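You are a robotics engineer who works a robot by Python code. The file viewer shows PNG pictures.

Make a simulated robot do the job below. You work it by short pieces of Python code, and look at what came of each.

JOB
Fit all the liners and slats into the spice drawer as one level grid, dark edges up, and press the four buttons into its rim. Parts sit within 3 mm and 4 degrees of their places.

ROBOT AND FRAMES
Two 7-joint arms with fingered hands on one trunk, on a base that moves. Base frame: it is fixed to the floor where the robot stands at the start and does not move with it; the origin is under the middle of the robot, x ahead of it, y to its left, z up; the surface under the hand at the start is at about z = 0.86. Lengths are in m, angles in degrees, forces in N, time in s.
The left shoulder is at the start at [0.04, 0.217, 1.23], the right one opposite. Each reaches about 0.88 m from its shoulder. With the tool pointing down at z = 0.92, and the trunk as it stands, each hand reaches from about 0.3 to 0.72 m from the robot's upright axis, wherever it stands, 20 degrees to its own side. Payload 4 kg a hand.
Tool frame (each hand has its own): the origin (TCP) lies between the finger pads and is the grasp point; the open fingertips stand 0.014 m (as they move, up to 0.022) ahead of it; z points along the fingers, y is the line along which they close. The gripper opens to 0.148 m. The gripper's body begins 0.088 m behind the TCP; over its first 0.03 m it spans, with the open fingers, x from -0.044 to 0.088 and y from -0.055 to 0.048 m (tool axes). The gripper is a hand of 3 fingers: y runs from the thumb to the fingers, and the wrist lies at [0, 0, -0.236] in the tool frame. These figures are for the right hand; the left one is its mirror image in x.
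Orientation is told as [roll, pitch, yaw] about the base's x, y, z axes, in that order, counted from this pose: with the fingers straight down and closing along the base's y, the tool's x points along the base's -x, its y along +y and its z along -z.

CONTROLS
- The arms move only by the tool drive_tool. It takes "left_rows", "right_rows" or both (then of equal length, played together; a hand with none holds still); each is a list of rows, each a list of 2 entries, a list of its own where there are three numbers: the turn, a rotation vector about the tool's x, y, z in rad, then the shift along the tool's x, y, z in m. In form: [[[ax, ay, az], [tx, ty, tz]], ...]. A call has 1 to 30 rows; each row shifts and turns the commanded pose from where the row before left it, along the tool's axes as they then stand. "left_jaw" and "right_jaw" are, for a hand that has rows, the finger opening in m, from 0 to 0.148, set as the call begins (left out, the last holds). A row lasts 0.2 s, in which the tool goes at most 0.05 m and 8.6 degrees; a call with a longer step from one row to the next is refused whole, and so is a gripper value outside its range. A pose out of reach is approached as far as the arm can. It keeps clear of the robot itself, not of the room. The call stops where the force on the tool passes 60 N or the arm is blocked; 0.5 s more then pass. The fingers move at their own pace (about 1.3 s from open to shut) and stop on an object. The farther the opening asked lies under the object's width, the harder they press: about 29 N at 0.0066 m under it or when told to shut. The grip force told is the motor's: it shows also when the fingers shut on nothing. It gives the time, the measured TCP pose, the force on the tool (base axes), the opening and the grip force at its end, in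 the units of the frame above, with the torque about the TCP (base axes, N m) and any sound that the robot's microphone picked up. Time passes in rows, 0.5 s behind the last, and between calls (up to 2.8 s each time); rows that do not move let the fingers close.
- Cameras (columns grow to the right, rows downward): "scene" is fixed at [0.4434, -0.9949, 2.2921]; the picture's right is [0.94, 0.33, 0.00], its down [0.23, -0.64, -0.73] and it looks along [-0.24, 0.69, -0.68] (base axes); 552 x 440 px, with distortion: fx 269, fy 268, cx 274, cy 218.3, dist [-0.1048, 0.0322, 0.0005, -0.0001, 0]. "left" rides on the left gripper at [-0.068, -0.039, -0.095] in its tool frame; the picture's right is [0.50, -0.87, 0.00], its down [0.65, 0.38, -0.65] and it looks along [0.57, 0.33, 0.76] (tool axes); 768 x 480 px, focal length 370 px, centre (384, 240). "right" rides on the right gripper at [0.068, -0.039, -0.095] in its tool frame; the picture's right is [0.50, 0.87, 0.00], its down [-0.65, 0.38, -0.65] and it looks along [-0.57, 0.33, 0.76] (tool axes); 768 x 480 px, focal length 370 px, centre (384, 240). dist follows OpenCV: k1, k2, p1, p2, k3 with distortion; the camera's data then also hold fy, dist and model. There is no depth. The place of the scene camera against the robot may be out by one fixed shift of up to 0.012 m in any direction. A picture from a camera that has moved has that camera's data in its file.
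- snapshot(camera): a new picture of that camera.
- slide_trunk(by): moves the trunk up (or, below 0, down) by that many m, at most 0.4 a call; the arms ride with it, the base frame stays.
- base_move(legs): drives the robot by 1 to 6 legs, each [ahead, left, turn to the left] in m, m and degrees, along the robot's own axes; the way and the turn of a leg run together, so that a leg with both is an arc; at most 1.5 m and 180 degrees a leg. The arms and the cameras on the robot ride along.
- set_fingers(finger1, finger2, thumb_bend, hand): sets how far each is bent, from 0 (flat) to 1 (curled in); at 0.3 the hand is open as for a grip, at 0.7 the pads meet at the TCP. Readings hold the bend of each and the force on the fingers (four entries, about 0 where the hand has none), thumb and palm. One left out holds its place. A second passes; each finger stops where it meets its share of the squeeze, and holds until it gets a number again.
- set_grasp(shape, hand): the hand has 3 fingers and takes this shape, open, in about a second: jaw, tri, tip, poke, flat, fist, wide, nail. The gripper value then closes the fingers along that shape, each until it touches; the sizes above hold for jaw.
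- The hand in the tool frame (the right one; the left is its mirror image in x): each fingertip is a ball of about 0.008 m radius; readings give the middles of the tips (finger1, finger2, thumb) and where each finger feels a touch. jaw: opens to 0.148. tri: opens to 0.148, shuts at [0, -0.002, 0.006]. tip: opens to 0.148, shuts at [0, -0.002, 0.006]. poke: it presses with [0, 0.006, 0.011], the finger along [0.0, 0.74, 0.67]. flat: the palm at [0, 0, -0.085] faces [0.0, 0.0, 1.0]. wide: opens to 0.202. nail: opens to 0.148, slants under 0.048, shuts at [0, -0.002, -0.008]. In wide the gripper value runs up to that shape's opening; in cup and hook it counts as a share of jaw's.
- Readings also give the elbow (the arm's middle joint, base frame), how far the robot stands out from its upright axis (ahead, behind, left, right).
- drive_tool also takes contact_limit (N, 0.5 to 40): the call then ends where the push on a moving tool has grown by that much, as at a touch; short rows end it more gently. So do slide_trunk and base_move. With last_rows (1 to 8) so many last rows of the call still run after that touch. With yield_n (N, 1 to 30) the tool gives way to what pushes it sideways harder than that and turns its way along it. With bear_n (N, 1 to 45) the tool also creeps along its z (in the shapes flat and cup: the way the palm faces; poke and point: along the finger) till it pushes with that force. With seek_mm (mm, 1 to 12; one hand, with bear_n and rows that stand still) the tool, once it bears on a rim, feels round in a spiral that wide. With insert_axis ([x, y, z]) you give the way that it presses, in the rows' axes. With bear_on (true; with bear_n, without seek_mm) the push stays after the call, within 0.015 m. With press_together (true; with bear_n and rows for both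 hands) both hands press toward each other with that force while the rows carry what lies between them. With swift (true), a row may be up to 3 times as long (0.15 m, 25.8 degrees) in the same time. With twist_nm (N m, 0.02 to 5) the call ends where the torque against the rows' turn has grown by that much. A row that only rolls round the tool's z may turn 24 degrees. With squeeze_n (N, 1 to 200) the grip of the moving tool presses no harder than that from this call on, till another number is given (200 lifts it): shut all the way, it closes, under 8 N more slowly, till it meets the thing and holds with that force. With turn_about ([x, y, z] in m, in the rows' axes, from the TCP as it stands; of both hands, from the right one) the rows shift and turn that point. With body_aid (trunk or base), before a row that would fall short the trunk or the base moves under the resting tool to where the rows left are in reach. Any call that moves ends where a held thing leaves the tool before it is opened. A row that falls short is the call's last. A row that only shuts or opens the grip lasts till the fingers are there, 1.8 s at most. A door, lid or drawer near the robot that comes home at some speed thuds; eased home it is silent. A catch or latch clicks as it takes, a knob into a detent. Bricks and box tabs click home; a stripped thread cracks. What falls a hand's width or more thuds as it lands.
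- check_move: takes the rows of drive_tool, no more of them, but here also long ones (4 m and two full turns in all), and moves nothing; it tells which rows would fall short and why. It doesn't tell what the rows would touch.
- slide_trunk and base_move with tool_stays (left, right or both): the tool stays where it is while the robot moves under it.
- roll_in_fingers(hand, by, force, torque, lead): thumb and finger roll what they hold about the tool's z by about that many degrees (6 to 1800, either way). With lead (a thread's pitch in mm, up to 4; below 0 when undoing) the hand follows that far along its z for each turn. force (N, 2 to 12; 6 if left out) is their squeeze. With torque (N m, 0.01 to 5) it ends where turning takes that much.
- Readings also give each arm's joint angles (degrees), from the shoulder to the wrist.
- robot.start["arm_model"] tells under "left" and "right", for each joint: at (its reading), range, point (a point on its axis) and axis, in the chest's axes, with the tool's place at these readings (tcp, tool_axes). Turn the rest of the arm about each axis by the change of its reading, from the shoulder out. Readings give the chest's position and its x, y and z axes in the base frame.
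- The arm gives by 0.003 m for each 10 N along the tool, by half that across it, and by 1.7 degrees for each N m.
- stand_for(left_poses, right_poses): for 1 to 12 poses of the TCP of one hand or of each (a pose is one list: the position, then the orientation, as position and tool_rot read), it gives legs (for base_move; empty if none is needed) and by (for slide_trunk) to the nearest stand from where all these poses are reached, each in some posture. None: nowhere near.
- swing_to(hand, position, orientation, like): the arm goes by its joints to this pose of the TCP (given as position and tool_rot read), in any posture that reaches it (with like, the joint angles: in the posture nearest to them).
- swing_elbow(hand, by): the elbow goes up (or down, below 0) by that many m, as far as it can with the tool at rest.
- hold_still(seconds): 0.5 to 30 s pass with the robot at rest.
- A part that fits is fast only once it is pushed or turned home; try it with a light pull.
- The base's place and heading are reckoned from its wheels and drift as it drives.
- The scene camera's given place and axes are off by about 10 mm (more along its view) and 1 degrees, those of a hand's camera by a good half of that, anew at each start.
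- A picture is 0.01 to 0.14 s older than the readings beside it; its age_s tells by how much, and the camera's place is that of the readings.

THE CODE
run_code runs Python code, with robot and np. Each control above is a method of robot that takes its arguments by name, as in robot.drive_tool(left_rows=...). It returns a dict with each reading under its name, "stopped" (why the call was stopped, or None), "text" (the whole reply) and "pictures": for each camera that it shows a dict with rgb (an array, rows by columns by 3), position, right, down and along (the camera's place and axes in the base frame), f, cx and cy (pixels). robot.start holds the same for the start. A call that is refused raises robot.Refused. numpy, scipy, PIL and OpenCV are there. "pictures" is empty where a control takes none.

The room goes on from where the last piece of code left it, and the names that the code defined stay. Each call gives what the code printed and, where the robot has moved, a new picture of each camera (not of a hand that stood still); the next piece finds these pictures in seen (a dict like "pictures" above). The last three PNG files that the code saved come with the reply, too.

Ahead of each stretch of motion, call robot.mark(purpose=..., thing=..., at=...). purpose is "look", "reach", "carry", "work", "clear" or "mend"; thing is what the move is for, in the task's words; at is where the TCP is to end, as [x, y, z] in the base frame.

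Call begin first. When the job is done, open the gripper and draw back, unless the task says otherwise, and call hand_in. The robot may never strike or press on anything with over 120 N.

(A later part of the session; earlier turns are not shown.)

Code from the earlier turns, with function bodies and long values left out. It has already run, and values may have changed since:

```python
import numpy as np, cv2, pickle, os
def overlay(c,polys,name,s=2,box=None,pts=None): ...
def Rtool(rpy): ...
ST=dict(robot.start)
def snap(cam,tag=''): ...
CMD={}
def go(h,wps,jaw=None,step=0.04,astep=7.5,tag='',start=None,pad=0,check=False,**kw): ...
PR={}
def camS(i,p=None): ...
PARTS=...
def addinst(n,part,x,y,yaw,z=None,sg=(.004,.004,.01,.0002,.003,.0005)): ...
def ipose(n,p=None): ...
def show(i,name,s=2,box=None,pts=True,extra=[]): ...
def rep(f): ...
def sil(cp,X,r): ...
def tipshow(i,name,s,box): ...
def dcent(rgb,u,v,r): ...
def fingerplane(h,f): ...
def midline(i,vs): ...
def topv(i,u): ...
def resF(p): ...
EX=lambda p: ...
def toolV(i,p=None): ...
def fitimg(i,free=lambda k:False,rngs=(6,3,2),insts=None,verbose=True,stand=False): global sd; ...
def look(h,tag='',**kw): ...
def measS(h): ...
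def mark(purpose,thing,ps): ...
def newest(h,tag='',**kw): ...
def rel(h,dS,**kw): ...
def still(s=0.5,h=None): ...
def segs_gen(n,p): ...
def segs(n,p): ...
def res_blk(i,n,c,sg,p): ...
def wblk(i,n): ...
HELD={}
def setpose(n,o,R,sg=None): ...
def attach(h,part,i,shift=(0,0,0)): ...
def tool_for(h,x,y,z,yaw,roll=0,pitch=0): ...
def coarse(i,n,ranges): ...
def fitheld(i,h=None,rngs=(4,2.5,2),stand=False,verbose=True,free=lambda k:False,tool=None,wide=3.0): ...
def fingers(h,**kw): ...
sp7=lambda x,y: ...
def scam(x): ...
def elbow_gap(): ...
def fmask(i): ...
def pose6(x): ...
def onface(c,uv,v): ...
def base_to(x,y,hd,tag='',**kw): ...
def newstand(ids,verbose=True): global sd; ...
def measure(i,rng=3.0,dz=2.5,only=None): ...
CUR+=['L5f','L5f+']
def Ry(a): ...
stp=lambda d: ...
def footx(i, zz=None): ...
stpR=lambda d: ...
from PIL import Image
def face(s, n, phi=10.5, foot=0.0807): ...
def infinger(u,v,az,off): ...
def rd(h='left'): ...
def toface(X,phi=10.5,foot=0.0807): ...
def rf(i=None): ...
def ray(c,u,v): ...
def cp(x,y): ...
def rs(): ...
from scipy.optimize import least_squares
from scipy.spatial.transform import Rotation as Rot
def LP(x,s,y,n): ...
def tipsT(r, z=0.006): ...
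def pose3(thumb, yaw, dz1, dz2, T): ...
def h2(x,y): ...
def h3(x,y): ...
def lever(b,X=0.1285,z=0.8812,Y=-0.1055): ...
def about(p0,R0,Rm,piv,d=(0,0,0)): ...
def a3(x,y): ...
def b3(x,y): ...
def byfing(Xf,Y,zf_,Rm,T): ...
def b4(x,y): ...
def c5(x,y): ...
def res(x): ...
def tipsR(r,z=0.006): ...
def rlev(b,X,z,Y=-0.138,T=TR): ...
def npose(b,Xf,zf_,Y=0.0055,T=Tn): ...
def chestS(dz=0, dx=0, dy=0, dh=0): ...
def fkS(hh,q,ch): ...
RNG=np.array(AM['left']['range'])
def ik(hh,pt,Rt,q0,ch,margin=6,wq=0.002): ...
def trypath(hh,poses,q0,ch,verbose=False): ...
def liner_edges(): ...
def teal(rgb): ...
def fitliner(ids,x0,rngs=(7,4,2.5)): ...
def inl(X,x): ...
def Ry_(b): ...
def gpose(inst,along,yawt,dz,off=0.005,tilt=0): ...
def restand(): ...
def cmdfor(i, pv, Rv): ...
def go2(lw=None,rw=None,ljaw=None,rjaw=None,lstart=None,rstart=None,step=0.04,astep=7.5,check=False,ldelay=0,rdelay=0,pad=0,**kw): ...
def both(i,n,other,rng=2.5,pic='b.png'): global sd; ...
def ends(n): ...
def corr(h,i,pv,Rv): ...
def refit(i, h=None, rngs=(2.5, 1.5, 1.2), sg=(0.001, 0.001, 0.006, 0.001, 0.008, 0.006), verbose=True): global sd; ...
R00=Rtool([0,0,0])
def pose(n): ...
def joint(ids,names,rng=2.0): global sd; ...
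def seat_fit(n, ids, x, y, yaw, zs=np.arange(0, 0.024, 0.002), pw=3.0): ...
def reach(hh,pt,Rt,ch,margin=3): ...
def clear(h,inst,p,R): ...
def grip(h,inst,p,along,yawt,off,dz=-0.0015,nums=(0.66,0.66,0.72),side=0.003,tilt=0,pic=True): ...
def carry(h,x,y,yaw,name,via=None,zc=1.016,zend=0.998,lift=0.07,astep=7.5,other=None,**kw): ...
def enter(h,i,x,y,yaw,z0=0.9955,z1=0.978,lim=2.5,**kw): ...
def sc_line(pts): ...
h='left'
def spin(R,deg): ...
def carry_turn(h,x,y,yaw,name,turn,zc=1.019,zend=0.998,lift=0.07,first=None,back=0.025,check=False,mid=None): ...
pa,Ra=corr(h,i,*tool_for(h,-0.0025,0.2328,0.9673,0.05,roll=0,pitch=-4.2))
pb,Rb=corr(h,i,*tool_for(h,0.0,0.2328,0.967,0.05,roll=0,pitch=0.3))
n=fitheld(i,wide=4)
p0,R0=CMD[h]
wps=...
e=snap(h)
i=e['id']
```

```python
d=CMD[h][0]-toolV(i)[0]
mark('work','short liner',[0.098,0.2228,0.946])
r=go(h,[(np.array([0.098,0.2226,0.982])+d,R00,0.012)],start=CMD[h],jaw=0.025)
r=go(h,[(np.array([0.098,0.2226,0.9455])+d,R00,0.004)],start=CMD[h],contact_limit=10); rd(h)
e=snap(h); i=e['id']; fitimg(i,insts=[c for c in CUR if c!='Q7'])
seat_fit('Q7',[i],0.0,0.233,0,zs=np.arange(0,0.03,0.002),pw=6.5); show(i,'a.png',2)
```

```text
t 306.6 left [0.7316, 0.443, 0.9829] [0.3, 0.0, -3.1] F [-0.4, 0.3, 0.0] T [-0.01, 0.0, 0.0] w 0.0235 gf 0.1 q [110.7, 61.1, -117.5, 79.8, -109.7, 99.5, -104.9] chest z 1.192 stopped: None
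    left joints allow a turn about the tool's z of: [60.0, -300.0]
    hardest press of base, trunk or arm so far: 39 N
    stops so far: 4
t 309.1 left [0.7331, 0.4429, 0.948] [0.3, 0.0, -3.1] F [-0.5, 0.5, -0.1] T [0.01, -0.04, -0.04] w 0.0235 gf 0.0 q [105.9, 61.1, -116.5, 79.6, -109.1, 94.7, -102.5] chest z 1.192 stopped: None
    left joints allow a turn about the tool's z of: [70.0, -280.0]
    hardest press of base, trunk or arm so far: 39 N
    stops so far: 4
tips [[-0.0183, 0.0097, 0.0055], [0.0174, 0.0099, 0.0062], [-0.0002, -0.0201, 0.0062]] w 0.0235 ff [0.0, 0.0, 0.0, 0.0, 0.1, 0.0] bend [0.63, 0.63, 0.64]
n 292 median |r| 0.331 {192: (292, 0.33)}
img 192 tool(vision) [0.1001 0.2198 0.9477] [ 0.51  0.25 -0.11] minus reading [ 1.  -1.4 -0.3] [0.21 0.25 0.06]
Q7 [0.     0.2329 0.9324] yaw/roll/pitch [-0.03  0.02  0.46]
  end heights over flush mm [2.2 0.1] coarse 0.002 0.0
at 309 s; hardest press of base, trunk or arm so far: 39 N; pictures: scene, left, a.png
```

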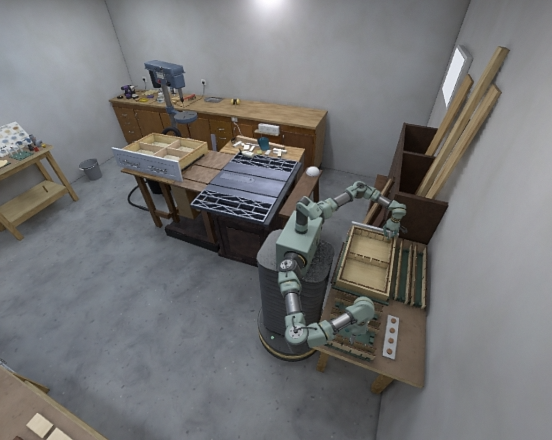

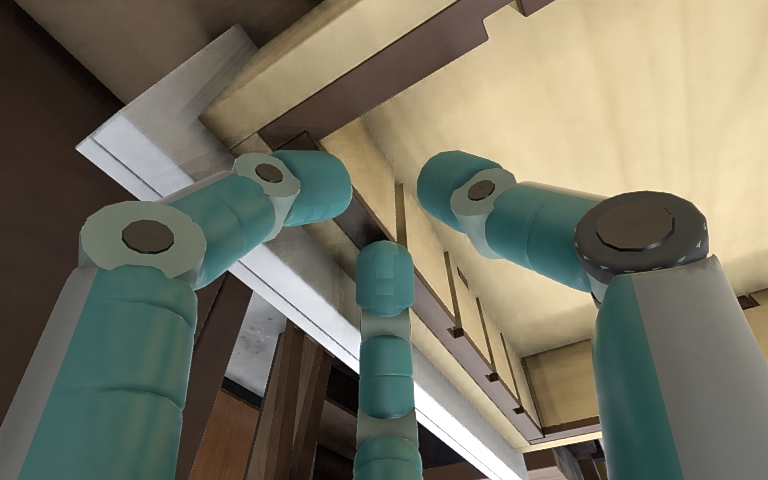

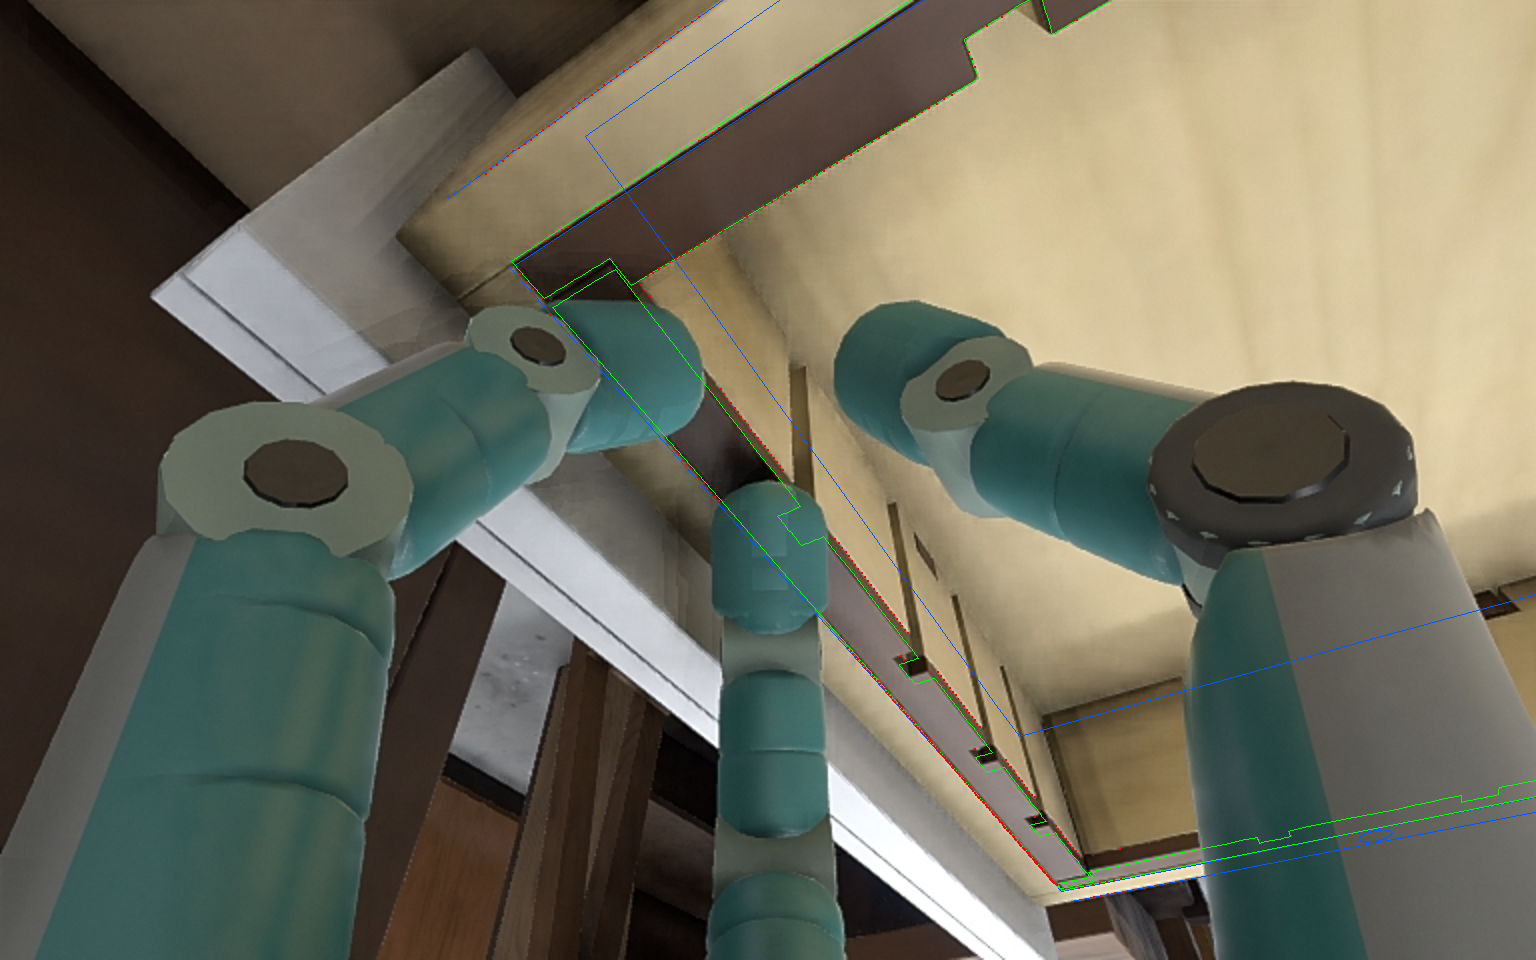

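```python
addinst('Q7','S7',0.0,0.2329,0,z=0.9310)
for k in ('L1','L3','L4','L6','S1','S2','S5','S6','S8','S9'): print(k,PARTS[k],np.round(ipose(k)[0],4),round(np.degrees(PR[k+'.yaw']),2))
ch=chestS(); print(ch[0],fkS('left',ST['left_joint angles'],ch)[2][0:2])
d=CMD[h][0]-toolV(i)[0]; p0,R0=CMD[h]
for b in (20,22,23,24,25):
    Rg=Ry(-b)@Rtool([0,0,-90]); pg=np.array([0.358,0.003,0.9205])
    print(b,ik('left',pg,Rg,[95,10,-110,25,-80,90,-150],ch,margin=1))
    wps=[(p0+[0,-0.01,0.04],R0,0.1),(np.array([0.2,0.06,1.0]),Ry(-b/2)@Rtool([0,0,-60]),0.1),(pg+[-0.005,0,0.04],Rg,0.1),(pg,Rg,0.02)]
    go(h,wps,start=CMD[h],astep=15,check=True)
```

```text
L1 ('L', 0, [5]) [0.1991 0.0086 0.925 ] 89.98
L3 ('L', 0, [2, 5, 6]) [ 2.618e-01 -7.000e-04  9.250e-01] -90.02
L4 ('L', 0, [2, 3, 5, 6]) [ 2.931e-01 -3.000e-04  9.247e-01] 89.98
L6 ('L', 0, [1, 2, 3, 5, 6, 7]) [0.356  0.0036 0.9245] 90.0
S1 ('S', 0, [2]) [ 1.000e-04 -6.077e-01  9.248e-01] 0.02
S2 ('S', 0, [1, 2, 4]) [ 0.     -0.5717  0.925 ] -0.05
S5 ('S', 0, [2]) [ 1.000e-04 -4.636e-01  9.248e-01] 179.96
S6 ('S', 0, [1, 2, 4]) [-1.000e-04 -4.276e-01  9.249e-01] -0.03
S8 ('S', 0, []) [ 1.000e-04 -3.555e-01  9.249e-01] -0.01
S9 ('S', 0, [2, 4]) [ 1.000e-04 -3.196e-01  9.249e-01] 179.91
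[-0.4098313  -0.25664666  1.192     ] [array([-0.3747228 , -0.10986847,  1.19273568]), array([-0.3744839 , -0.03976984,  1.19272157])]
20 (array([  94.4707664 ,   18.53577649, -122.88795657,   41.99748807,
        -90.04351044,   60.11563536, -171.        ]), np.float64(19.68154165003464), np.float64(4.089758092800859))
12 left hand would fall short: row 9, 10, 11, 12 (row 9: joint 7 at its end (1 is at the shoulder); short by 0.043 m and 8.0 degrees; no clear posture reaches the last pose from here; it does with the base 0.1 m ahead and 0.0 to the left; it does with the tool turned by [19.0, -22.0, 7.0] degrees about the base axes; with body_aid the robot looks for a place from which the rows are in reach)
left fingertips at the last pose, as now bent (base frame): [[0.992, 0.193, 0.918], [0.993, 0.227, 0.918], [0.964, 0.212, 0.908]]
22 (array([  94.18316258,   18.71783111, -122.56570176,   41.77880855,
        -90.04993958,   58.67952578, -171.        ]), np.float64(15.172065915167229), np.float64(3.1334566321215176))
12 left hand would fall short: row 9, 10, 11, 12 (row 9: joint 7 at its end (1 is at the shoulder); short by 0.033 m and 6.0 degrees; another posture of the arm reaches the last pose; with body_aid the robot looks for a place from which the rows are in reach)
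left fingertips at the last pose, as now bent (base frame): [[0.992, 0.192, 0.918], [0.994, 0.227, 0.919], [0.965, 0.212, 0.907]]
23 (array([  94.03095509,   18.81529574, -122.39102027,   41.67195846,
        -90.05658848,   57.94847132, -171.        ]), np.float64(12.922355959574368), np.float64(2.6603780324749087))
12 left hand would fall short: row 9, 10, 11, 12 (row 9: joint 7 at its end (1 is at the shoulder); short by 0.028 m and 5.0 degrees; another posture of the arm reaches the last pose; with body_aid the robot looks for a place from which the rows are in reach)
left fingertips at the last pose, as now bent (base frame): [[0.992, 0.192, 0.919], [0.994, 0.227, 0.919], [0.965, 0.212, 0.907]]
24 (array([  93.87421497,   18.9165004 , -122.21187065,   41.56706815,
        -90.06020964,   57.20593818, -171.        ]), np.float64(10.676290772279227), np.float64(2.1908775038870822))
12 left hand would fall short: row 9, 10, 11, 12 (row 9: joint 7 at its end (1 is at the shoulder); short by 0.022 m and 4.0 degrees; another posture of the arm reaches the last pose; with body_aid the robot looks for a place from which the rows are in reach)
left fingertips at the last pose, as now bent (base frame): [[0.992, 0.192, 0.919], [0.994, 0.227, 0.919], [0.966, 0.212, 0.907]]
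25 (array([  93.71040568,   19.02302489, -122.01906831,   41.4643559 ,
        -90.07067195,   56.45545439, -171.        ]), np.float64(8.43423095081981), np.float64(1.725090361041171))
12 left hand would fall short: row 9, 10, 11, 12 (row 9: joint 7 at its end (1 is at the shoulder); short by 0.016 m and 3.0 degrees; another posture of the arm reaches the last pose; with body_aid the robot looks for a place from which the rows are in reach)
left fingertips at the last pose, as now bent (base frame): [[0.992, 0.192, 0.919], [0.994, 0.227, 0.919], [0.966, 0.212, 0.907]]
at 309 s; hardest press of base, trunk or arm so far: 39 N; pictures: scene
```

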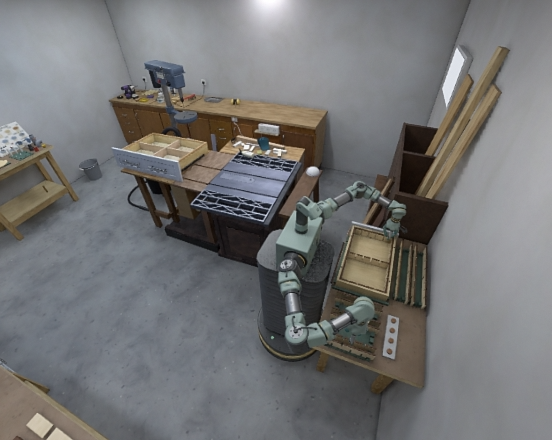

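```python
chG=chestS(dx=0.0085,dy=0.135)
Rg=Ry(-22.5)@Rtool([0,0,-90]); pg=np.array([0.358,0.003,0.921])
print(ik('left',pg,Rg,[95,10,-110,25,-80,70,-150],chG,margin=1))
print(ik('left',pg+[-0.02,0,0.085],Rg,[95,10,-110,25,-80,70,-150],chG,margin=1))
print(ik('left',np.array([0.018,0.0,0.95]),Rg,[110,30,-110,110,-80,70,-100],chG,margin=1))
print(ik('right',np.array([0,0.112,0.95]),R00,[96,-10,-90,80,-122,110,140],chG,margin=1))
print(ik('right',np.array([0,0.166,0.95]),Rtool([14,0,0]),[96,-10,-90,80,-122,110,140],chG,margin=1))
p0,R0=CMD[h]
wps=[(p0+[0,-0.003,0.025],R0,0.025),(np.array([0.11,0.17,1.01]),Rtool([0,0,-12]),0.04),(np.array([0.28,-0.132,1.02]),Ry(-18)@Rtool([0,0,-90]),0.04)]
r=go(h,wps,start=CMD[h],astep=8.4,check=True)
```

```text
(array([  91.39046161,    2.44159412, -120.97730938,   28.51486555,
        -90.06750683,   65.8894837 , -171.        ]), np.float64(2.7725131444838444), np.float64(0.47326730732216504))
(array([ 102.52691039,    7.38603384, -121.6425665 ,   42.76503954,
        -91.3811372 ,   71.4522523 , -166.24907102]), np.float64(0.002687292240262996), np.float64(0.0003078338044684564))
(array([ 113.58664396,   27.06845409, -124.85784175,  135.4968897 ,
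       -137.30324097,   77.98656291,  -88.28859311]), np.float64(0.00770725332336852), np.float64(0.0021763379335701543))
(array([  88.87082517,  -22.        ,  -90.00970457,   66.5041397 ,
       -125.80562666,  108.13527908,  143.69506997]), np.float64(5.974249327610552), np.float64(0.8958690808959143))
(array([  87.64768092,  -22.        ,  -89.96043786,   66.38105591,
       -118.43570782,   89.76510175,  151.66369766]), np.float64(4.260627824513396), np.float64(0.6173258194828581))
14 every row is in reach
left fingertips at the last pose, as now bent (base frame): [[0.906, 0.061, 1.017], [0.908, 0.096, 1.017], [0.879, 0.081, 1.007]]
at 309 s; hardest press of base, trunk or arm so far: 39 N; pictures: scene
```

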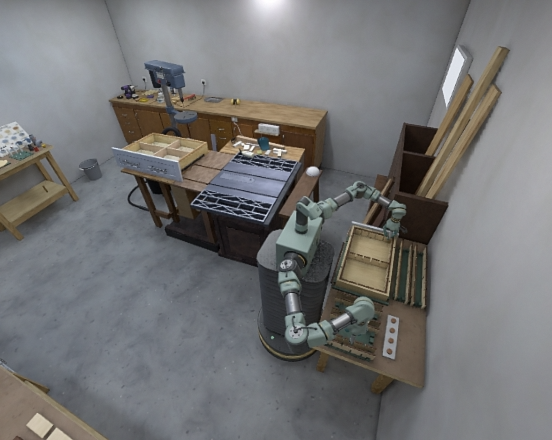

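```python
RNG0=RNG.copy()
def ikfree(hh,pt,Rt,q0,ch,j3=None):
    q0=np.array(q0,float)
    def f(q):
        a,b,_=fkS(hh,q,ch)
        return np.concatenate([(a-pt)*1000,Rot.from_matrix(b@Rt.T).as_rotvec()*300,(q-q0)*0.002,[(q[2]-(q0[2] if j3 is None else j3))*0.3]])
    lo,hi=RNG[:,0]+0.5,RNG[:,1]-0.5; lo=lo.copy(); hi=hi.copy(); lo[6]=-400; hi[6]=400; lo[1]=-60
    s=least_squares(f,np.clip(q0,lo+.01,hi-.01),bounds=(lo,hi)); return np.round(s.x,1),round(np.linalg.norm(f(s.x)[:3]),1)
for by in (-0.255,-0.15,-0.12,-0.09,-0.06,-0.03):
    chG=chestS(dx=0.0075,dy=by+0.2553); out=[]
    for b in (18,20,22,24):
        for j3 in (-120,-95):
            q,e=ikfree('left',np.array([0.358,0.003,0.921]),Ry(-b)@Rtool([0,0,-90]),[95,10,-120,25,-80,70,-170],chG,j3)
            out.append(f'b{b}/{j3}: e{e} j4 {q[3]:.0f} j7 {q[6]:.0f}')
    print(by,' | '.join(out))
    print('     right pL6 j2',ikfree('right',np.array([0,0.112,0.95]),R00,[96,-10,-90,80,-122,110,140],chG)[0][1],'pL7',[ikfree('right',np.array([0,0.166,0.95]),Rtool([t,0,0]),[96,-10,-90,80,-122,110,140],chG)[0][1] for t in (0,4,8,14)])
```

```text
-0.255 b18/-120: e6.2 j4 11 j7 -199 | b18/-95: e6.2 j4 11 j7 -200 | b20/-120: e1.2 j4 11 j7 -199 | b20/-95: e1.2 j4 11 j7 -199 | b22/-120: e0.0 j4 26 j7 -187 | b22/-95: e0.0 j4 26 j7 -188 | b24/-120: e0.0 j4 34 j7 -180 | b24/-95: e0.0 j4 34 j7 -182
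     right pL6 j2 -53.3 pL7 [np.float64(-55.5), np.float64(-54.9), np.float64(-54.2), np.float64(-53.2)]
-0.15 b18/-120: e7.2 j4 11 j7 -189 | b18/-95: e7.2 j4 11 j7 -190 | b20/-120: e2.3 j4 11 j7 -188 | b20/-95: e2.3 j4 11 j7 -189 | b22/-120: e0.0 j4 24 j7 -178 | b22/-95: e0.0 j4 24 j7 -180 | b24/-120: e0.0 j4 32 j7 -170 | b24/-95: e0.0 j4 32 j7 -173
     right pL6 j2 -30.1 pL7 [np.float64(-50.9), np.float64(-40.9), np.float64(-35.5), np.float64(-29.5)]
-0.12 b18/-120: e9.6 j4 11 j7 -186 | b18/-95: e9.6 j4 11 j7 -187 | b20/-120: e4.7 j4 11 j7 -185 | b20/-95: e4.7 j4 11 j7 -186 | b22/-120: e0.0 j4 14 j7 -182 | b22/-95: e0.0 j4 14 j7 -183 | b24/-120: e0.0 j4 28 j7 -170 | b24/-95: e0.0 j4 28 j7 -173
     right pL6 j2 -23.8 pL7 [np.float64(-36.3), np.float64(-31.9), np.float64(-28.2), np.float64(-23.3)]
-0.09 b18/-120: e12.8 j4 11 j7 -183 | b18/-95: e12.8 j4 11 j7 -184 | b20/-120: e8.0 j4 11 j7 -182 | b20/-95: e7.9 j4 11 j7 -183 | b22/-120: e3.1 j4 11 j7 -181 | b22/-95: e3.1 j4 11 j7 -182 | b24/-120: e0.0 j4 21 j7 -173 | b24/-95: e0.0 j4 21 j7 -174
     right pL6 j2 -18.3 pL7 [np.float64(-28.8), np.float64(-25.3), np.float64(-22.2), np.float64(-17.7)]
-0.06 b18/-120: e16.8 j4 11 j7 -180 | b18/-95: e16.8 j4 11 j7 -181 | b20/-120: e12.1 j4 11 j7 -179 | b20/-95: e12.1 j4 11 j7 -180 | b22/-120: e7.4 j4 11 j7 -178 | b22/-95: e7.4 j4 11 j7 -179 | b24/-120: e2.7 j4 11 j7 -177 | b24/-95: e2.7 j4 11 j7 -178
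     right pL6 j2 -13.1 pL7 [np.float64(-22.7), np.float64(-19.6), np.float64(-16.7), np.float64(-12.6)]
-0.03 b18/-120: e21.8 j4 11 j7 -178 | b18/-95: e21.8 j4 11 j7 -178 | b20/-120: e17.1 j4 11 j7 -176 | b20/-95: e17.1 j4 11 j7 -177 | b22/-120: e12.5 j4 11 j7 -175 | b22/-95: e12.5 j4 11 j7 -176 | b24/-120: e7.9 j4 11 j7 -174 | b24/-95: e7.9 j4 11 j7 -175
     right pL6 j2 -8.2 pL7 [np.float64(-17.2), np.float64(-14.4), np.float64(-11.6), np.float64(-7.7)]
at 309 s; hardest press of base, trunk or arm so far: 39 N; pictures: none, as the robot has not moved
```

```python
def chAt(bx,by,hd,dz=0): return chestS(dz=dz,dx=bx+0.4135,dy=by+0.2553,dh=hd+0.17)
tasks=[('L6',(0.358,0.003,0.921),-90,20,-165),('L6put',(0.018,0,0.95),-90,20,-80),('L4',(0.29,0,0.925),90,0,10),('pS1',(-0.082,0,0.95),90,0,100),('pS4',(0.072,0,0.95),-90,0,-100),('S1',(0,-0.604,0.925),0,0,-20),('S1up',(0,-0.604,1.01),0,0,-20),('S2',(0,-0.57,0.925),0,0,-20),('S5',(0,-0.46,0.925),0,0,0),('pL1',(0,-0.176,0.95),0,0,20),('pL3',(0,-0.068,0.95),0,0,0),('pL7',(0,0.168,0.95),0,0,-80),('B4',(0.204,-0.36,0.885),60,0,0),('B3',(0.204,-0.42,0.885),60,0,0),('B2',(0.204,-0.48,0.885),60,0,0),('B1',(0.204,-0.54,0.885),60,0,0),('H1',(0.146,-0.148,0.95),60,0,0),('H2',(0.146,0.14,0.95),60,0,0),('H4',(-0.146,0.14,0.95),60,0,0),('H3',(-0.146,-0.148,0.95),60,0,0)]
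for hd,by in ((-30,-0.22),(-35,-0.22),(-40,-0.20),(-40,-0.24),(-50,-0.20),(-50,-0.24)):
    ch=chAt(-0.447,by,hd); print('hd',hd,'by',by,'shoulder',np.round(fkS('left',ST['left_joint angles'],ch)[2][1],3))
    out=[]
    for nm,pt,yw,b,j7 in tasks:
        q,e=ikfree('left',np.array(pt),Ry(-b)@Rtool([0,0,yw]),[105,40,-115,90,-100,85,j7],ch,-115)
        out.append(f"{nm}:{'!'+str(e) if e>0.5 else ''}({q[1]:.0f},{q[3]:.0f},{q[6]:.0f})")
    print('   ',' '.join(out))
```

```text
hd -30 by -0.22 shoulder [-0.306 -0.052  1.193]
    L6:(60,60,-166) L6put:!14.1(97,144,-134) L4:(57,55,-2) pS1:!25.6(98,144,39) pS4:(86,120,-150) S1:(-17,35,-39) S1up:(-18,34,-44) S2:(-9,54,-28) S5:(10,87,-12) pL1:(57,131,-16) pL3:(79,136,-35) pL7:(119,121,-120) B4:(20,55,6) B3:(8,34,-3) B2:!14.6(-6,11,-13) B1:!39.6(-9,11,-7) H1:(58,101,12) H2:(92,93,-34) H4:!13.0(136,144,-64) H3:!52.7(50,144,63)
hd -35 by -0.22 shoulder [-0.292 -0.065  1.193]
    L6:(68,65,-165) L6put:!20.8(107,144,-143) L4:(66,61,-0) pS1:!31.9(109,144,29) pS4:(95,122,-153) S1:(-8,48,-30) S1up:(-8,47,-35) S2:(-1,62,-22) S5:(17,93,-7) pL1:(65,135,-15) pL3:(88,139,-37) pL7:(126,122,-122) B4:(29,63,11) B3:(18,48,6) B2:!2.8(-1,11,-14) B1:!27.7(-4,11,-8) H1:(66,105,13) H2:(101,95,-40) H4:!12.0(144,144,-68) H3:!64.3(57,144,60)
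hd -40 by -0.2 shoulder [-0.279 -0.059  1.193]
    L6:(75,70,-161) L6put:!29.8(112,144,-148) L4:(73,66,3) pS1:!40.6(114,144,24) pS4:(101,126,-154) S1:(-4,48,-28) S1up:(-4,47,-34) S2:(3,62,-20) S5:(21,93,-5) pL1:(69,137,-12) pL3:(92,142,-35) pL7:(131,125,-121) B4:(34,66,15) B3:(24,51,10) B2:(6,19,-8) B1:!24.5(-0,11,-7) H1:(71,108,15) H2:(109,99,-47) H4:!19.5(142,144,-118) H3:!69.2(58,144,64)
hd -40 by -0.24 shoulder [-0.279 -0.099  1.193]
    L6:(79,68,-167) L6put:!20.9(126,144,-176) L4:(76,64,-2) pS1:!31.3(126,144,-10) pS4:(108,124,-167) S1:(4,65,-19) S1up:(4,64,-24) S2:(10,76,-14) S5:(27,102,-2) pL1:(77,140,-19) pL3:(101,142,-48) pL7:(133,119,-129) B4:(41,74,16) B3:(31,62,13) B2:(19,44,6) B1:!7.3(2,11,-11) H1:(78,109,10) H2:(113,94,-64) H4:(143,143,59) H3:!80.6(72,144,49)
hd -50 by -0.2 shoulder [-0.257 -0.091  1.193]
    L6:(92,76,-164) L6put:!35.8(134,144,-180) L4:(90,73,1) pS1:!45.8(134,144,-9) pS4:(121,129,-186) S1:(12,66,-16) S1up:(12,65,-21) S2:(18,76,-11) S5:(35,103,1) pL1:(85,144,-15) pL3:!8.1(112,144,-53) pL7:(139,124,-115) B4:(51,78,21) B3:(41,67,19) B2:(30,51,13) B1:!1.2(10,11,-10) H1:(88,114,12) H2:(123,100,-63) H4:!9.3(146,144,-124) H3:!91.0(76,144,56)
hd -50 by -0.24 shoulder [-0.257 -0.131  1.193]
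    L6:(96,74,-170) L6put:!23.2(141,144,-188) L4:(94,70,-6) pS1:!32.6(142,144,-19) pS4:(125,126,-193) S1:(19,78,-10) S1up:(19,78,-15) S2:(24,87,-5) S5:(41,111,3) pL1:!6.3(94,144,-27) pL3:!4.0(123,144,-87) pL7:(137,117,-152) B4:(57,84,21) B3:(48,75,21) B2:(38,62,17) B1:(26,43,9) H1:(95,115,4) H2:(125,94,-69) H4:(146,139,66) H3:!98.8(96,144,34)
at 309 s; hardest press of base, trunk or arm so far: 39 N; pictures: none, as the robot has not moved
```

```python
ch=chestS()
for b in (22,22.5,23,23.5):
    print(b,ikfree('left',np.array([0.3575,0.003,0.921]),Ry(-b)@Rtool([0,0,150]),[95,10,-120,25,-80,70,60],ch,-115))
print(ikfree('left',np.array([0.018,0.0,0.95]),Ry(-22)@Rtool([0,0,150]),[110,30,-110,110,-80,70,120],ch,-115))
print(ikfree('left',np.array([0.29,0.0,0.925]),Ry(-6)@Rtool([0,0,90]),[110,30,-110,50,-80,70,0],ch,-115))
Rg=Ry(-23)@Rtool([0,0,150]); pg=np.array([0.358,0.003,0.9208]); p0,R0=CMD[h]
wps=[(p0+[0,-0.003,0.025],R0,0.025),(np.array([0.105,0.19,1.0]),Rtool([0,0,8]),0.04),(np.array([0.20,0.06,1.01]),Ry(-10)@Rtool([0,0,92]),0.04),(np.array([0.33,0.005,0.985]),Ry(-21)@Rtool([0,0,146]),0.03),(pg+[-0.001,0,0.035],Rg,0.015)]
r=go(h,wps+[(pg,Rg,0.02)],start=CMD[h],astep=8.4,check=True)
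c=camS(148); overlay(c,[([[x,y,0.86] for y in np.linspace(-0.3,0.2,20)],col) for x,col in ((0.38,(255,0,0)),(0.39,(0,0,255)))],'a.png',2)
c=camS(183); overlay(c,[([[x,y,0.86] for y in np.linspace(-0.7,0.2,20)],col) for x,col in ((0.38,(255,0,0)),(0.39,(0,0,255)))],'b.png',2)
c=camS(181); overlay(c,[([[x,y,0.86] for y in np.linspace(-0.7,0.2,20)],col) for x,col in ((0.38,(255,0,0)),(0.39,(0,0,255)))],'c.png',2)
```

```text
22 (array([  87.2,    8.2, -115. ,   10.9,  -86. ,   71.2,   42.4]), np.float64(0.9))
22.5 (array([  88. ,   10. , -115. ,   15.4,  -87. ,   69.5,   45.7]), np.float64(0.0))
23 (array([  88.9,   12.1, -115. ,   20.7,  -88.3,   67.5,   49.7]), np.float64(0.0))
23.5 (array([  89.4,   13.4, -115. ,   24. ,  -89.2,   66.1,   52.3]), np.float64(0.0))
(array([ 105.3,   58. , -115. ,  136. , -140.4,   85.6,  118.2]), np.float64(0.0))
(array([  91.3,   13.1, -115. ,   23.8,  -94.3,   90.1,  -17.6]), np.float64(0.0))
26 every row is in reach
left fingertips at the last pose, as now bent (base frame): [[0.965, 0.213, 0.907], [0.992, 0.194, 0.919], [0.994, 0.228, 0.919]]
at 309 s; hardest press of base, trunk or arm so far: 39 N; pictures: scene, a.png, b.png, c.png
```

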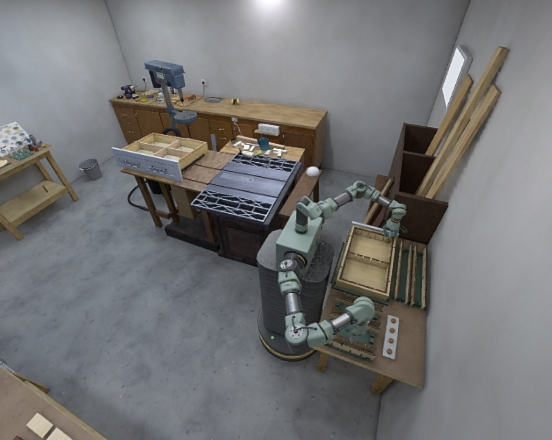

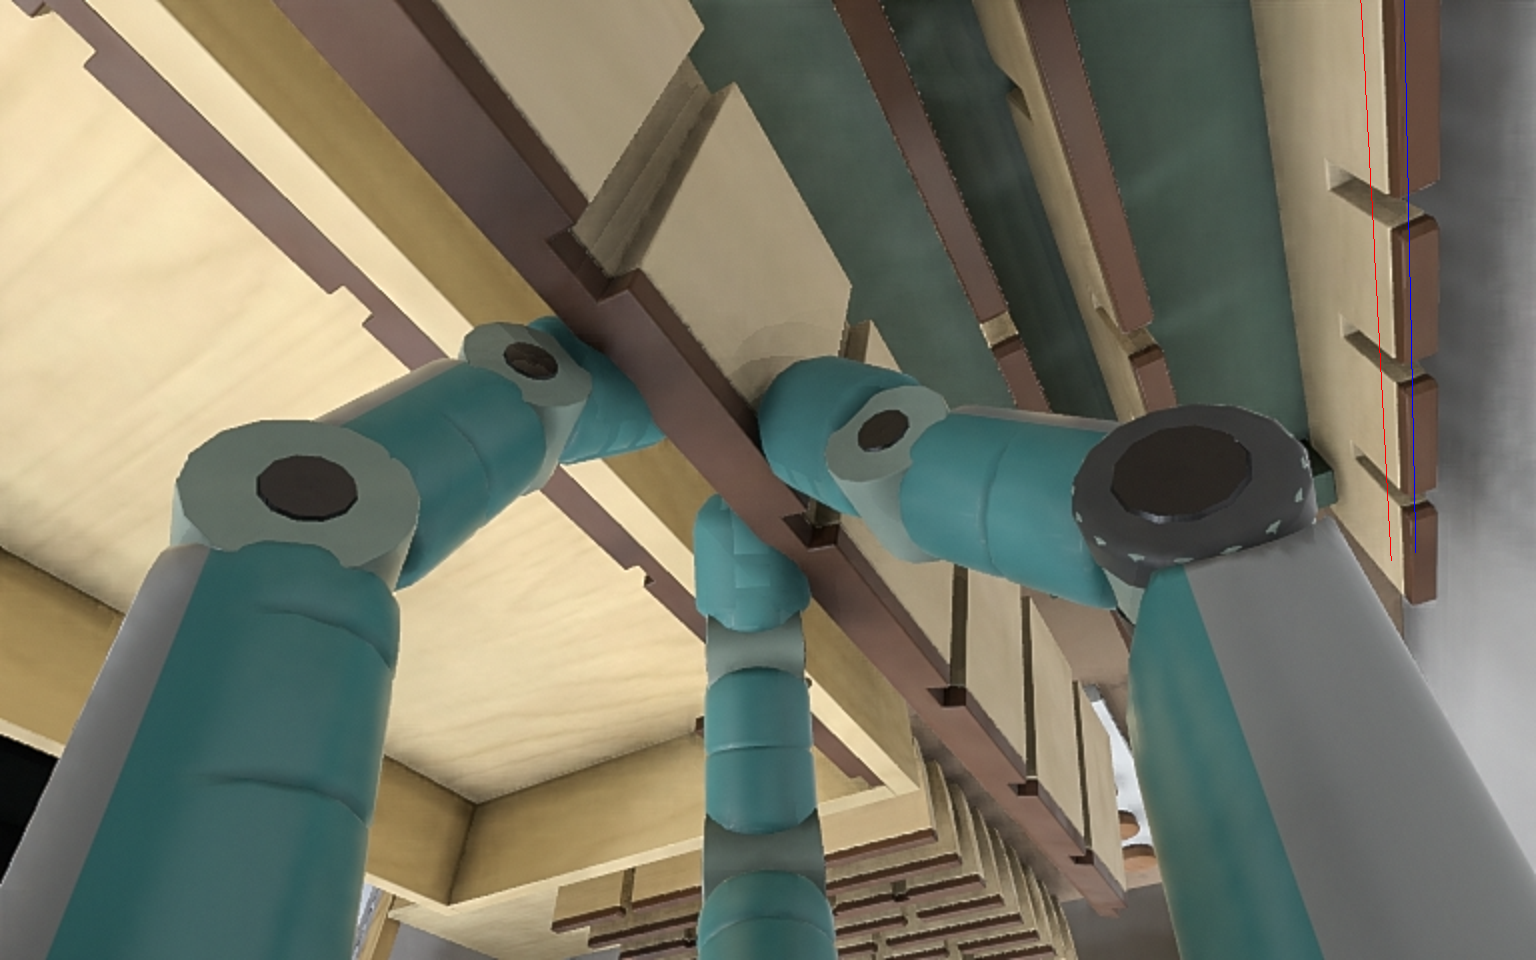

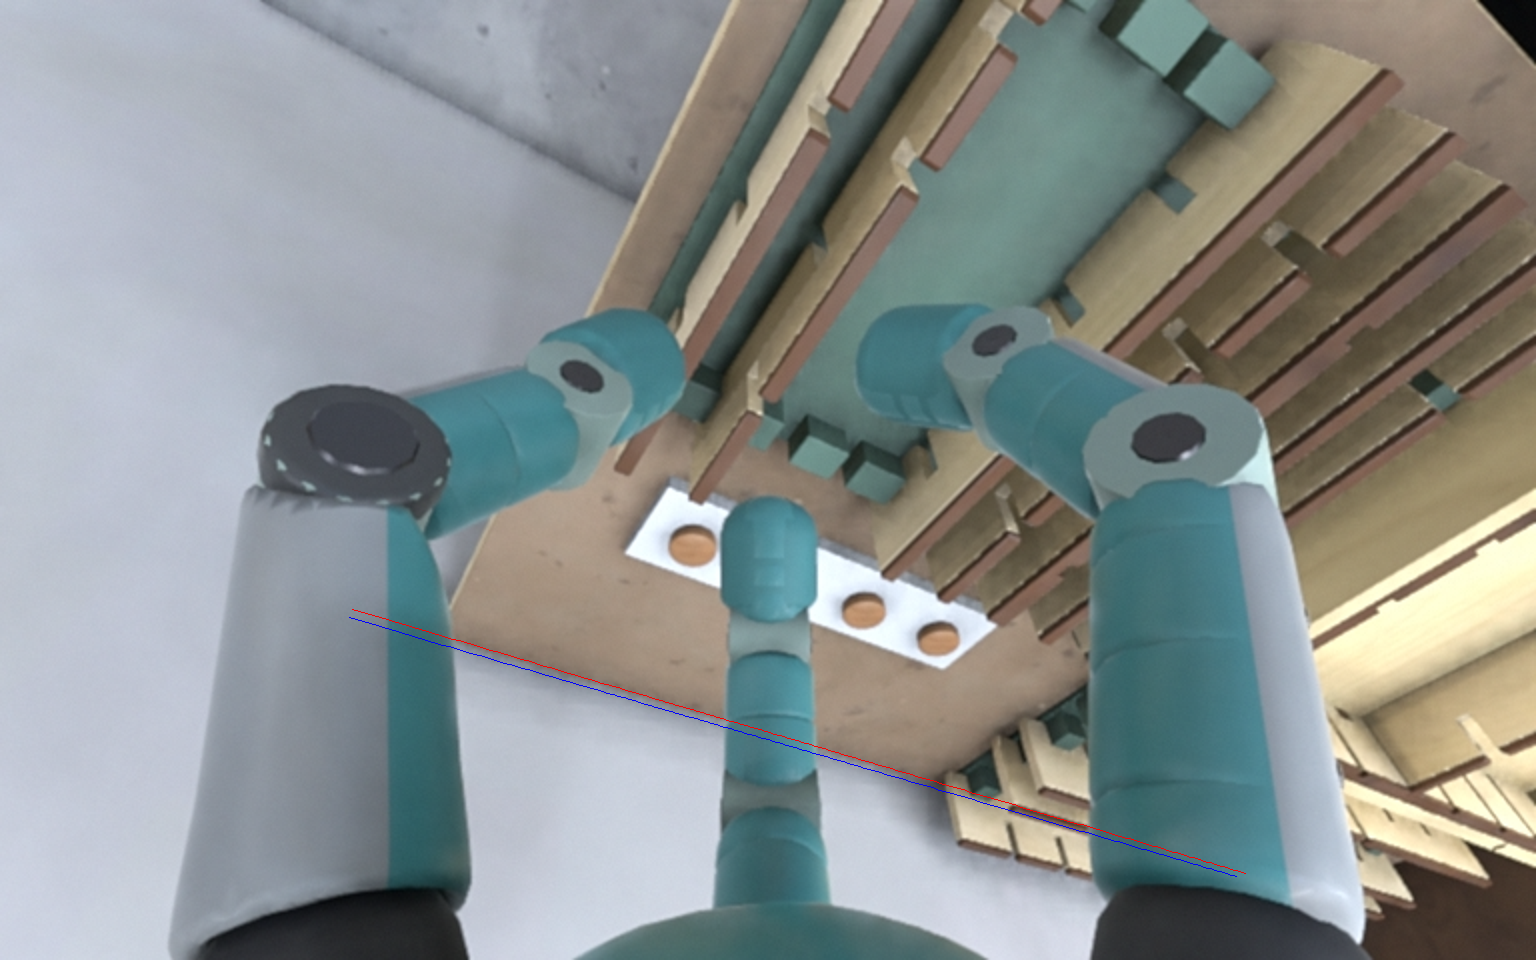

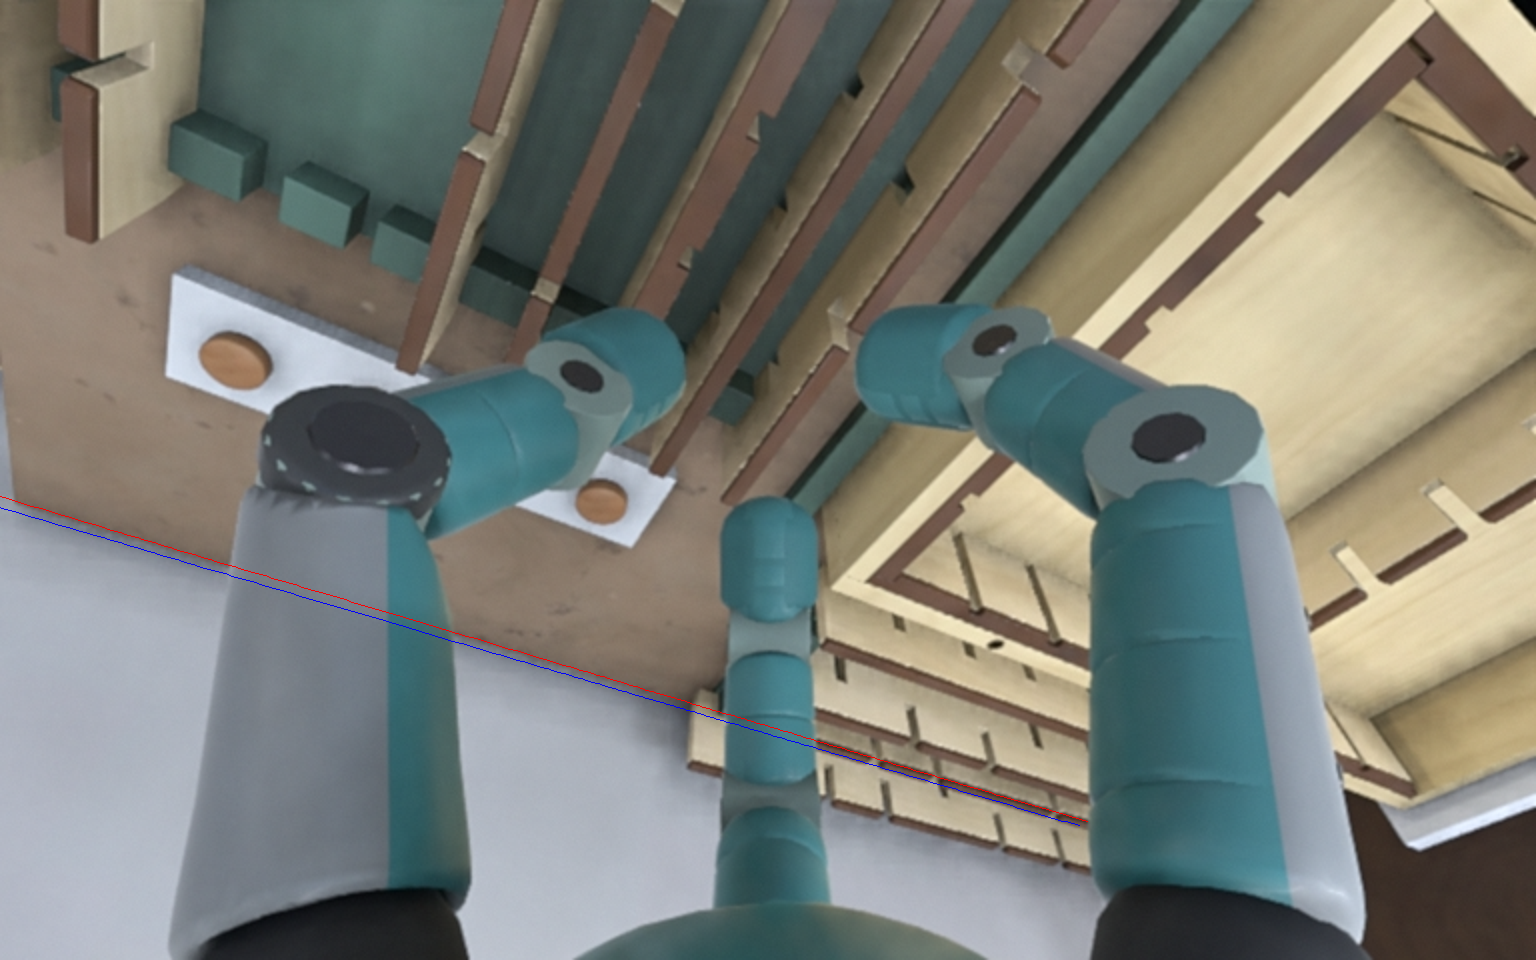

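```python
mark('reach','long slat',pg)
wps[-1]=(pg+[-0.005,0,0.034],Rg,0.015)
r=go(h,wps,start=CMD[h],astep=8.4,jaw=0.0235,squeeze_n=50); print(elbow_gap())
i,p,R=look(h,free=lambda k:k in('L6.x','L6.y','L6.yaw')); show(i,'a.png',2); pose('L6'); rd(h); print(CMD[h][0]-p); clear(h,'L6',p,R)
def digits(h,p,R):
    sx=-1 if h=='left' else 1; out=[]
    for t,er in zip(ST[h+'_fingertips'],([sx*.866,.5,0],[-sx*.866,.5,0],[0,-1,0])):
        t=np.array(t); er=np.array(er); r=t@er
        j3=er*np.interp(r,[0,.023,.082],[.018,.036,.078])+[0,0,np.interp(r,[0,.023,.082],[-.009,-.013,-.017])]
        j2=er*np.interp(r,[0,.023,.05,.082],[.043,.053,.063,.067])+[0,0,np.interp(r,[0,.023,.082],[-.036,-.041,-.047])]
        out.append([p+R@t,p+R@j3,p+R@j2])
    return np.array(out)
print(np.round(digits(h,p,R),4))
```

```text
t 315.1 left [0.9771, 0.2089, 0.9532] [-12.3, 19.6, 144.7] F [-0.6, -0.7, 0.3] T [0.02, -0.01, 0.02] w 0.0235 gf 0.0 q [88.4, 19.0, -90.1, 35.3, -119.6, 78.2, 55.8] chest z 1.1924 stopped: None
    left joints allow a turn about the tool's z of: [230.0, -120.0]
    hardest press of base, trunk or arm so far: 39 N
    stops so far: 4
0.291
n 325 median |r| 0.179 {193: (325, 0.18)}
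img 193 tool(vision) [ 3.546e-01 -9.000e-04  9.537e-01] [-12.34  19.69 147.86] minus reading [-0.1 -0.9  0.5] [-0.04  0.09  0.24]
L6 [0.356  0.004  0.9245] yaw/roll/pitch [ 9.016e+01 -4.000e-02 -1.000e-02]
tips [[-0.0183, 0.0097, 0.0055], [0.0174, 0.0099, 0.0062], [-0.0002, -0.0201, 0.0062]] w 0.0235 ff [0.0, 0.0, 0.1, 0.1, 0.0, 0.0] bend [0.63, 0.63, 0.64]
[-0.00156084  0.00392146  0.00109057]
  tip along -4.0  gap 6.4  height 16.0
  tip along -22.2  gap -1.6  height 27.4
  tip along 12.6  gap -1.8  height 27.5
[[[ 3.3770e-01 -1.0000e-04  9.4050e-01]
  [ 3.1820e-01 -1.0000e-03  9.5190e-01]
  [ 2.9080e-01 -1.1000e-03  9.7060e-01]]

 [[ 3.6630e-01 -1.8200e-02  9.5190e-01]
  [ 3.6520e-01 -3.0200e-02  9.7160e-01]
  [ 3.6260e-01 -4.6000e-02  1.0007e+00]]

 [[ 3.6610e-01  1.6600e-02  9.5200e-01]
  [ 3.6510e-01  2.8200e-02  9.7200e-01]
  [ 3.6240e-01  4.3600e-02  1.0013e+00]]]
at 315 s; hardest press of base, trunk or arm so far: 39 N; pictures: scene, left, a.png
```

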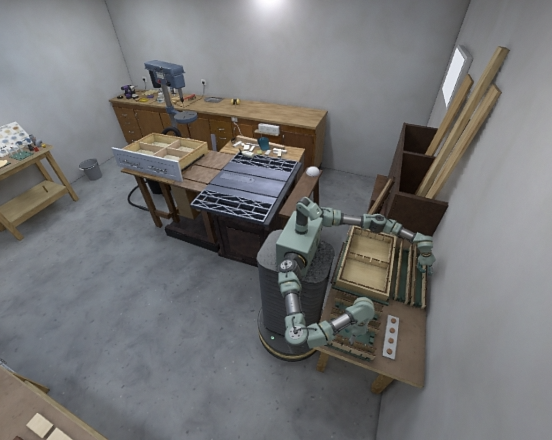

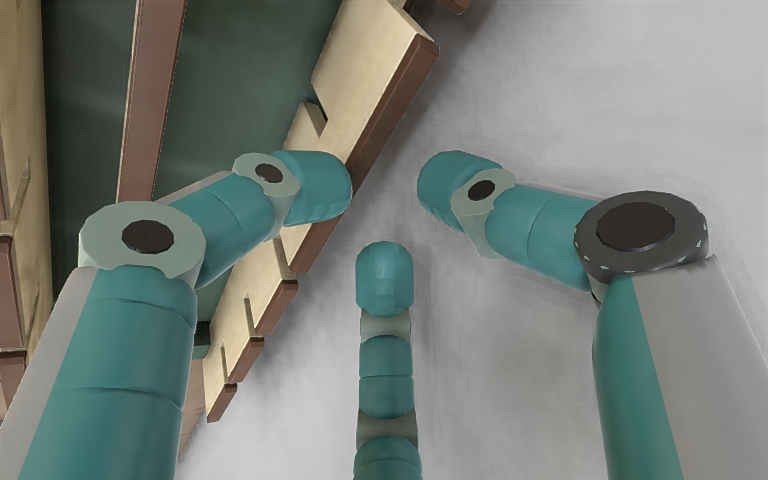

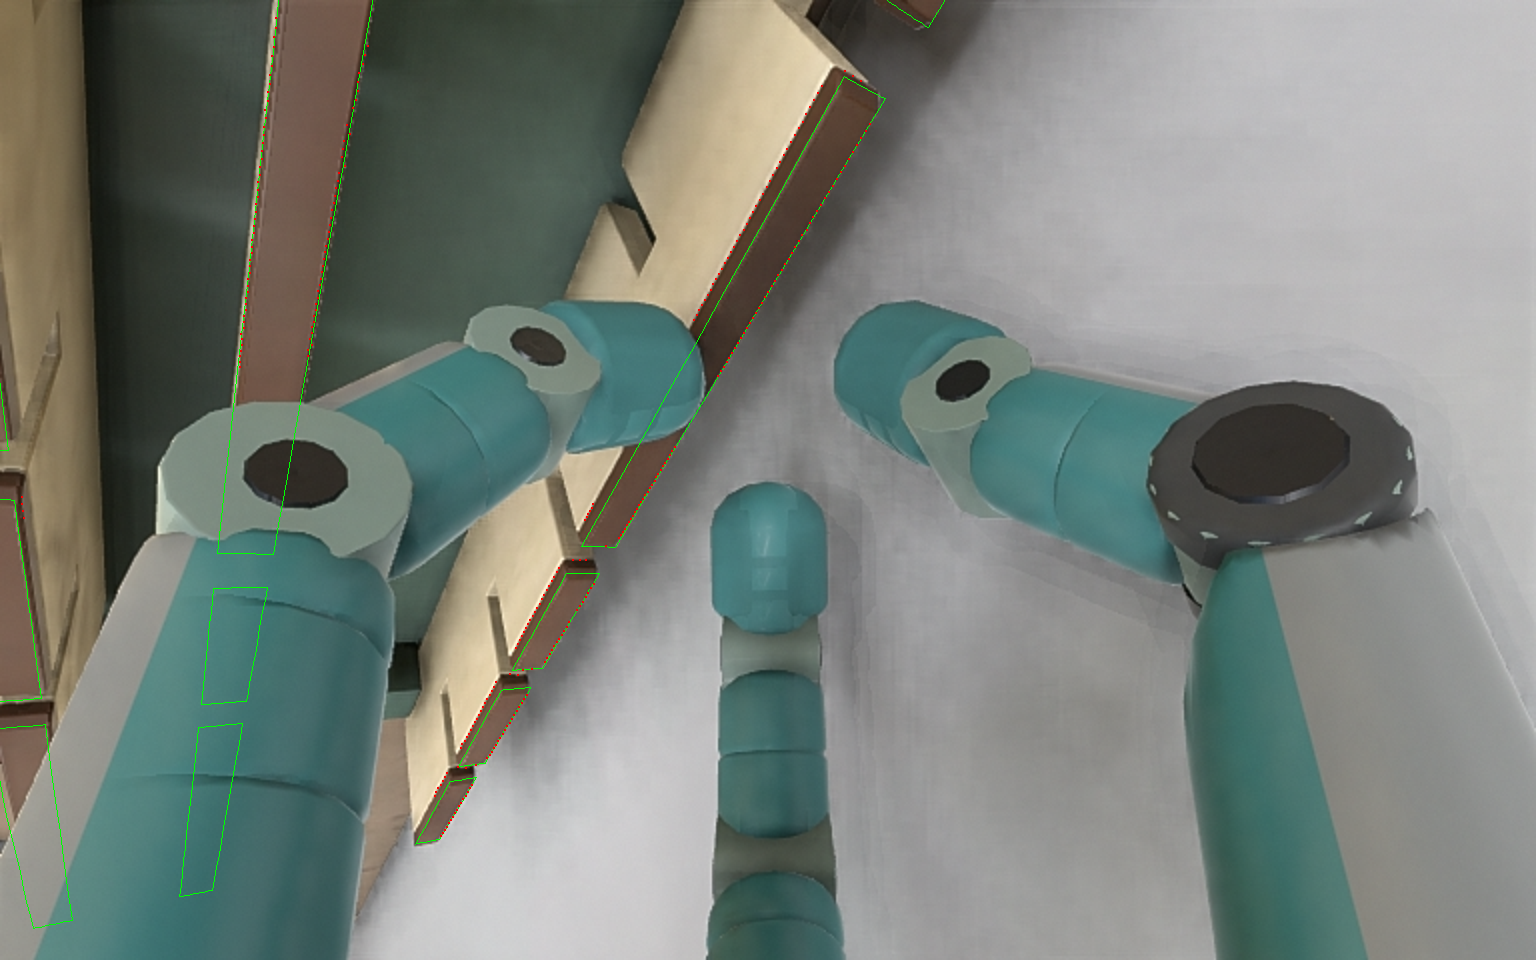

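```python
p0,R0=CMD[h]
r=go(h,[(p0+[0.0022,0.0042,-0.008],R0,0.005),(p0+[0.0022,0.0042,-0.029],R0,0.005),(p0+[0.001,0.0042,-0.033],R0,0.003)],start=CMD[h],contact_limit=4); rd(h)
i,p,R=look(h,free=lambda k:k in('L6.x',)); show(i,'a.png',2); pose('L6'); clear(h,'L6',p,R); print(np.round(digits(h,p,R),4))
```

```text
t 317.4 left [0.9787, 0.2158, 0.9214] [-12.2, 19.7, 144.7] F [0.0, 0.0, 0.1] T [0.02, 0.02, 0.01] w 0.0235 gf 0.0 q [85.4, 18.3, -89.3, 32.2, -118.9, 74.7, 54.8] chest z 1.1924 stopped: None
    left joints allow a turn about the tool's z of: [230.0, -120.0]
    hardest press of base, trunk or arm so far: 39 N
    stops so far: 4
tips [[-0.0183, 0.0097, 0.0055], [0.0174, 0.0099, 0.0062], [-0.0002, -0.0201, 0.0062]] w 0.0235 ff [0.1, 0.1, 0.1, 0.0, 0.1, 0.0] bend [0.63, 0.63, 0.64]
n 273 median |r| 0.112 {194: (273, 0.11)}
img 194 tool(vision) [0.355  0.0056 0.9213] [-12.07  19.68 147.79] minus reading [-0.9 -1.4 -0.1] [ 0.13 -0.02  0.16]
L6 [0.3538 0.004  0.9245] yaw/roll/pitch [ 9.016e+01 -4.000e-02 -1.000e-02]
  tip along 2.5  gap 3.8  height -16.3
  tip along -15.7  gap 1.0  height -5.0
  tip along 19.1  gap 0.9  height -5.0
[[[ 0.3381  0.0064  0.9082]
  [ 0.3186  0.0057  0.9196]
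  [ 0.2913  0.0057  0.9383]]

 [[ 0.3667 -0.0117  0.9195]
  [ 0.3656 -0.0236  0.9393]
  [ 0.363  -0.0393  0.9684]]

 [[ 0.3666  0.0231  0.9195]
  [ 0.3657  0.0347  0.9394]
  [ 0.3632  0.0503  0.9686]]]
at 317 s; hardest press of base, trunk or arm so far: 39 N; pictures: scene, left, a.png
```

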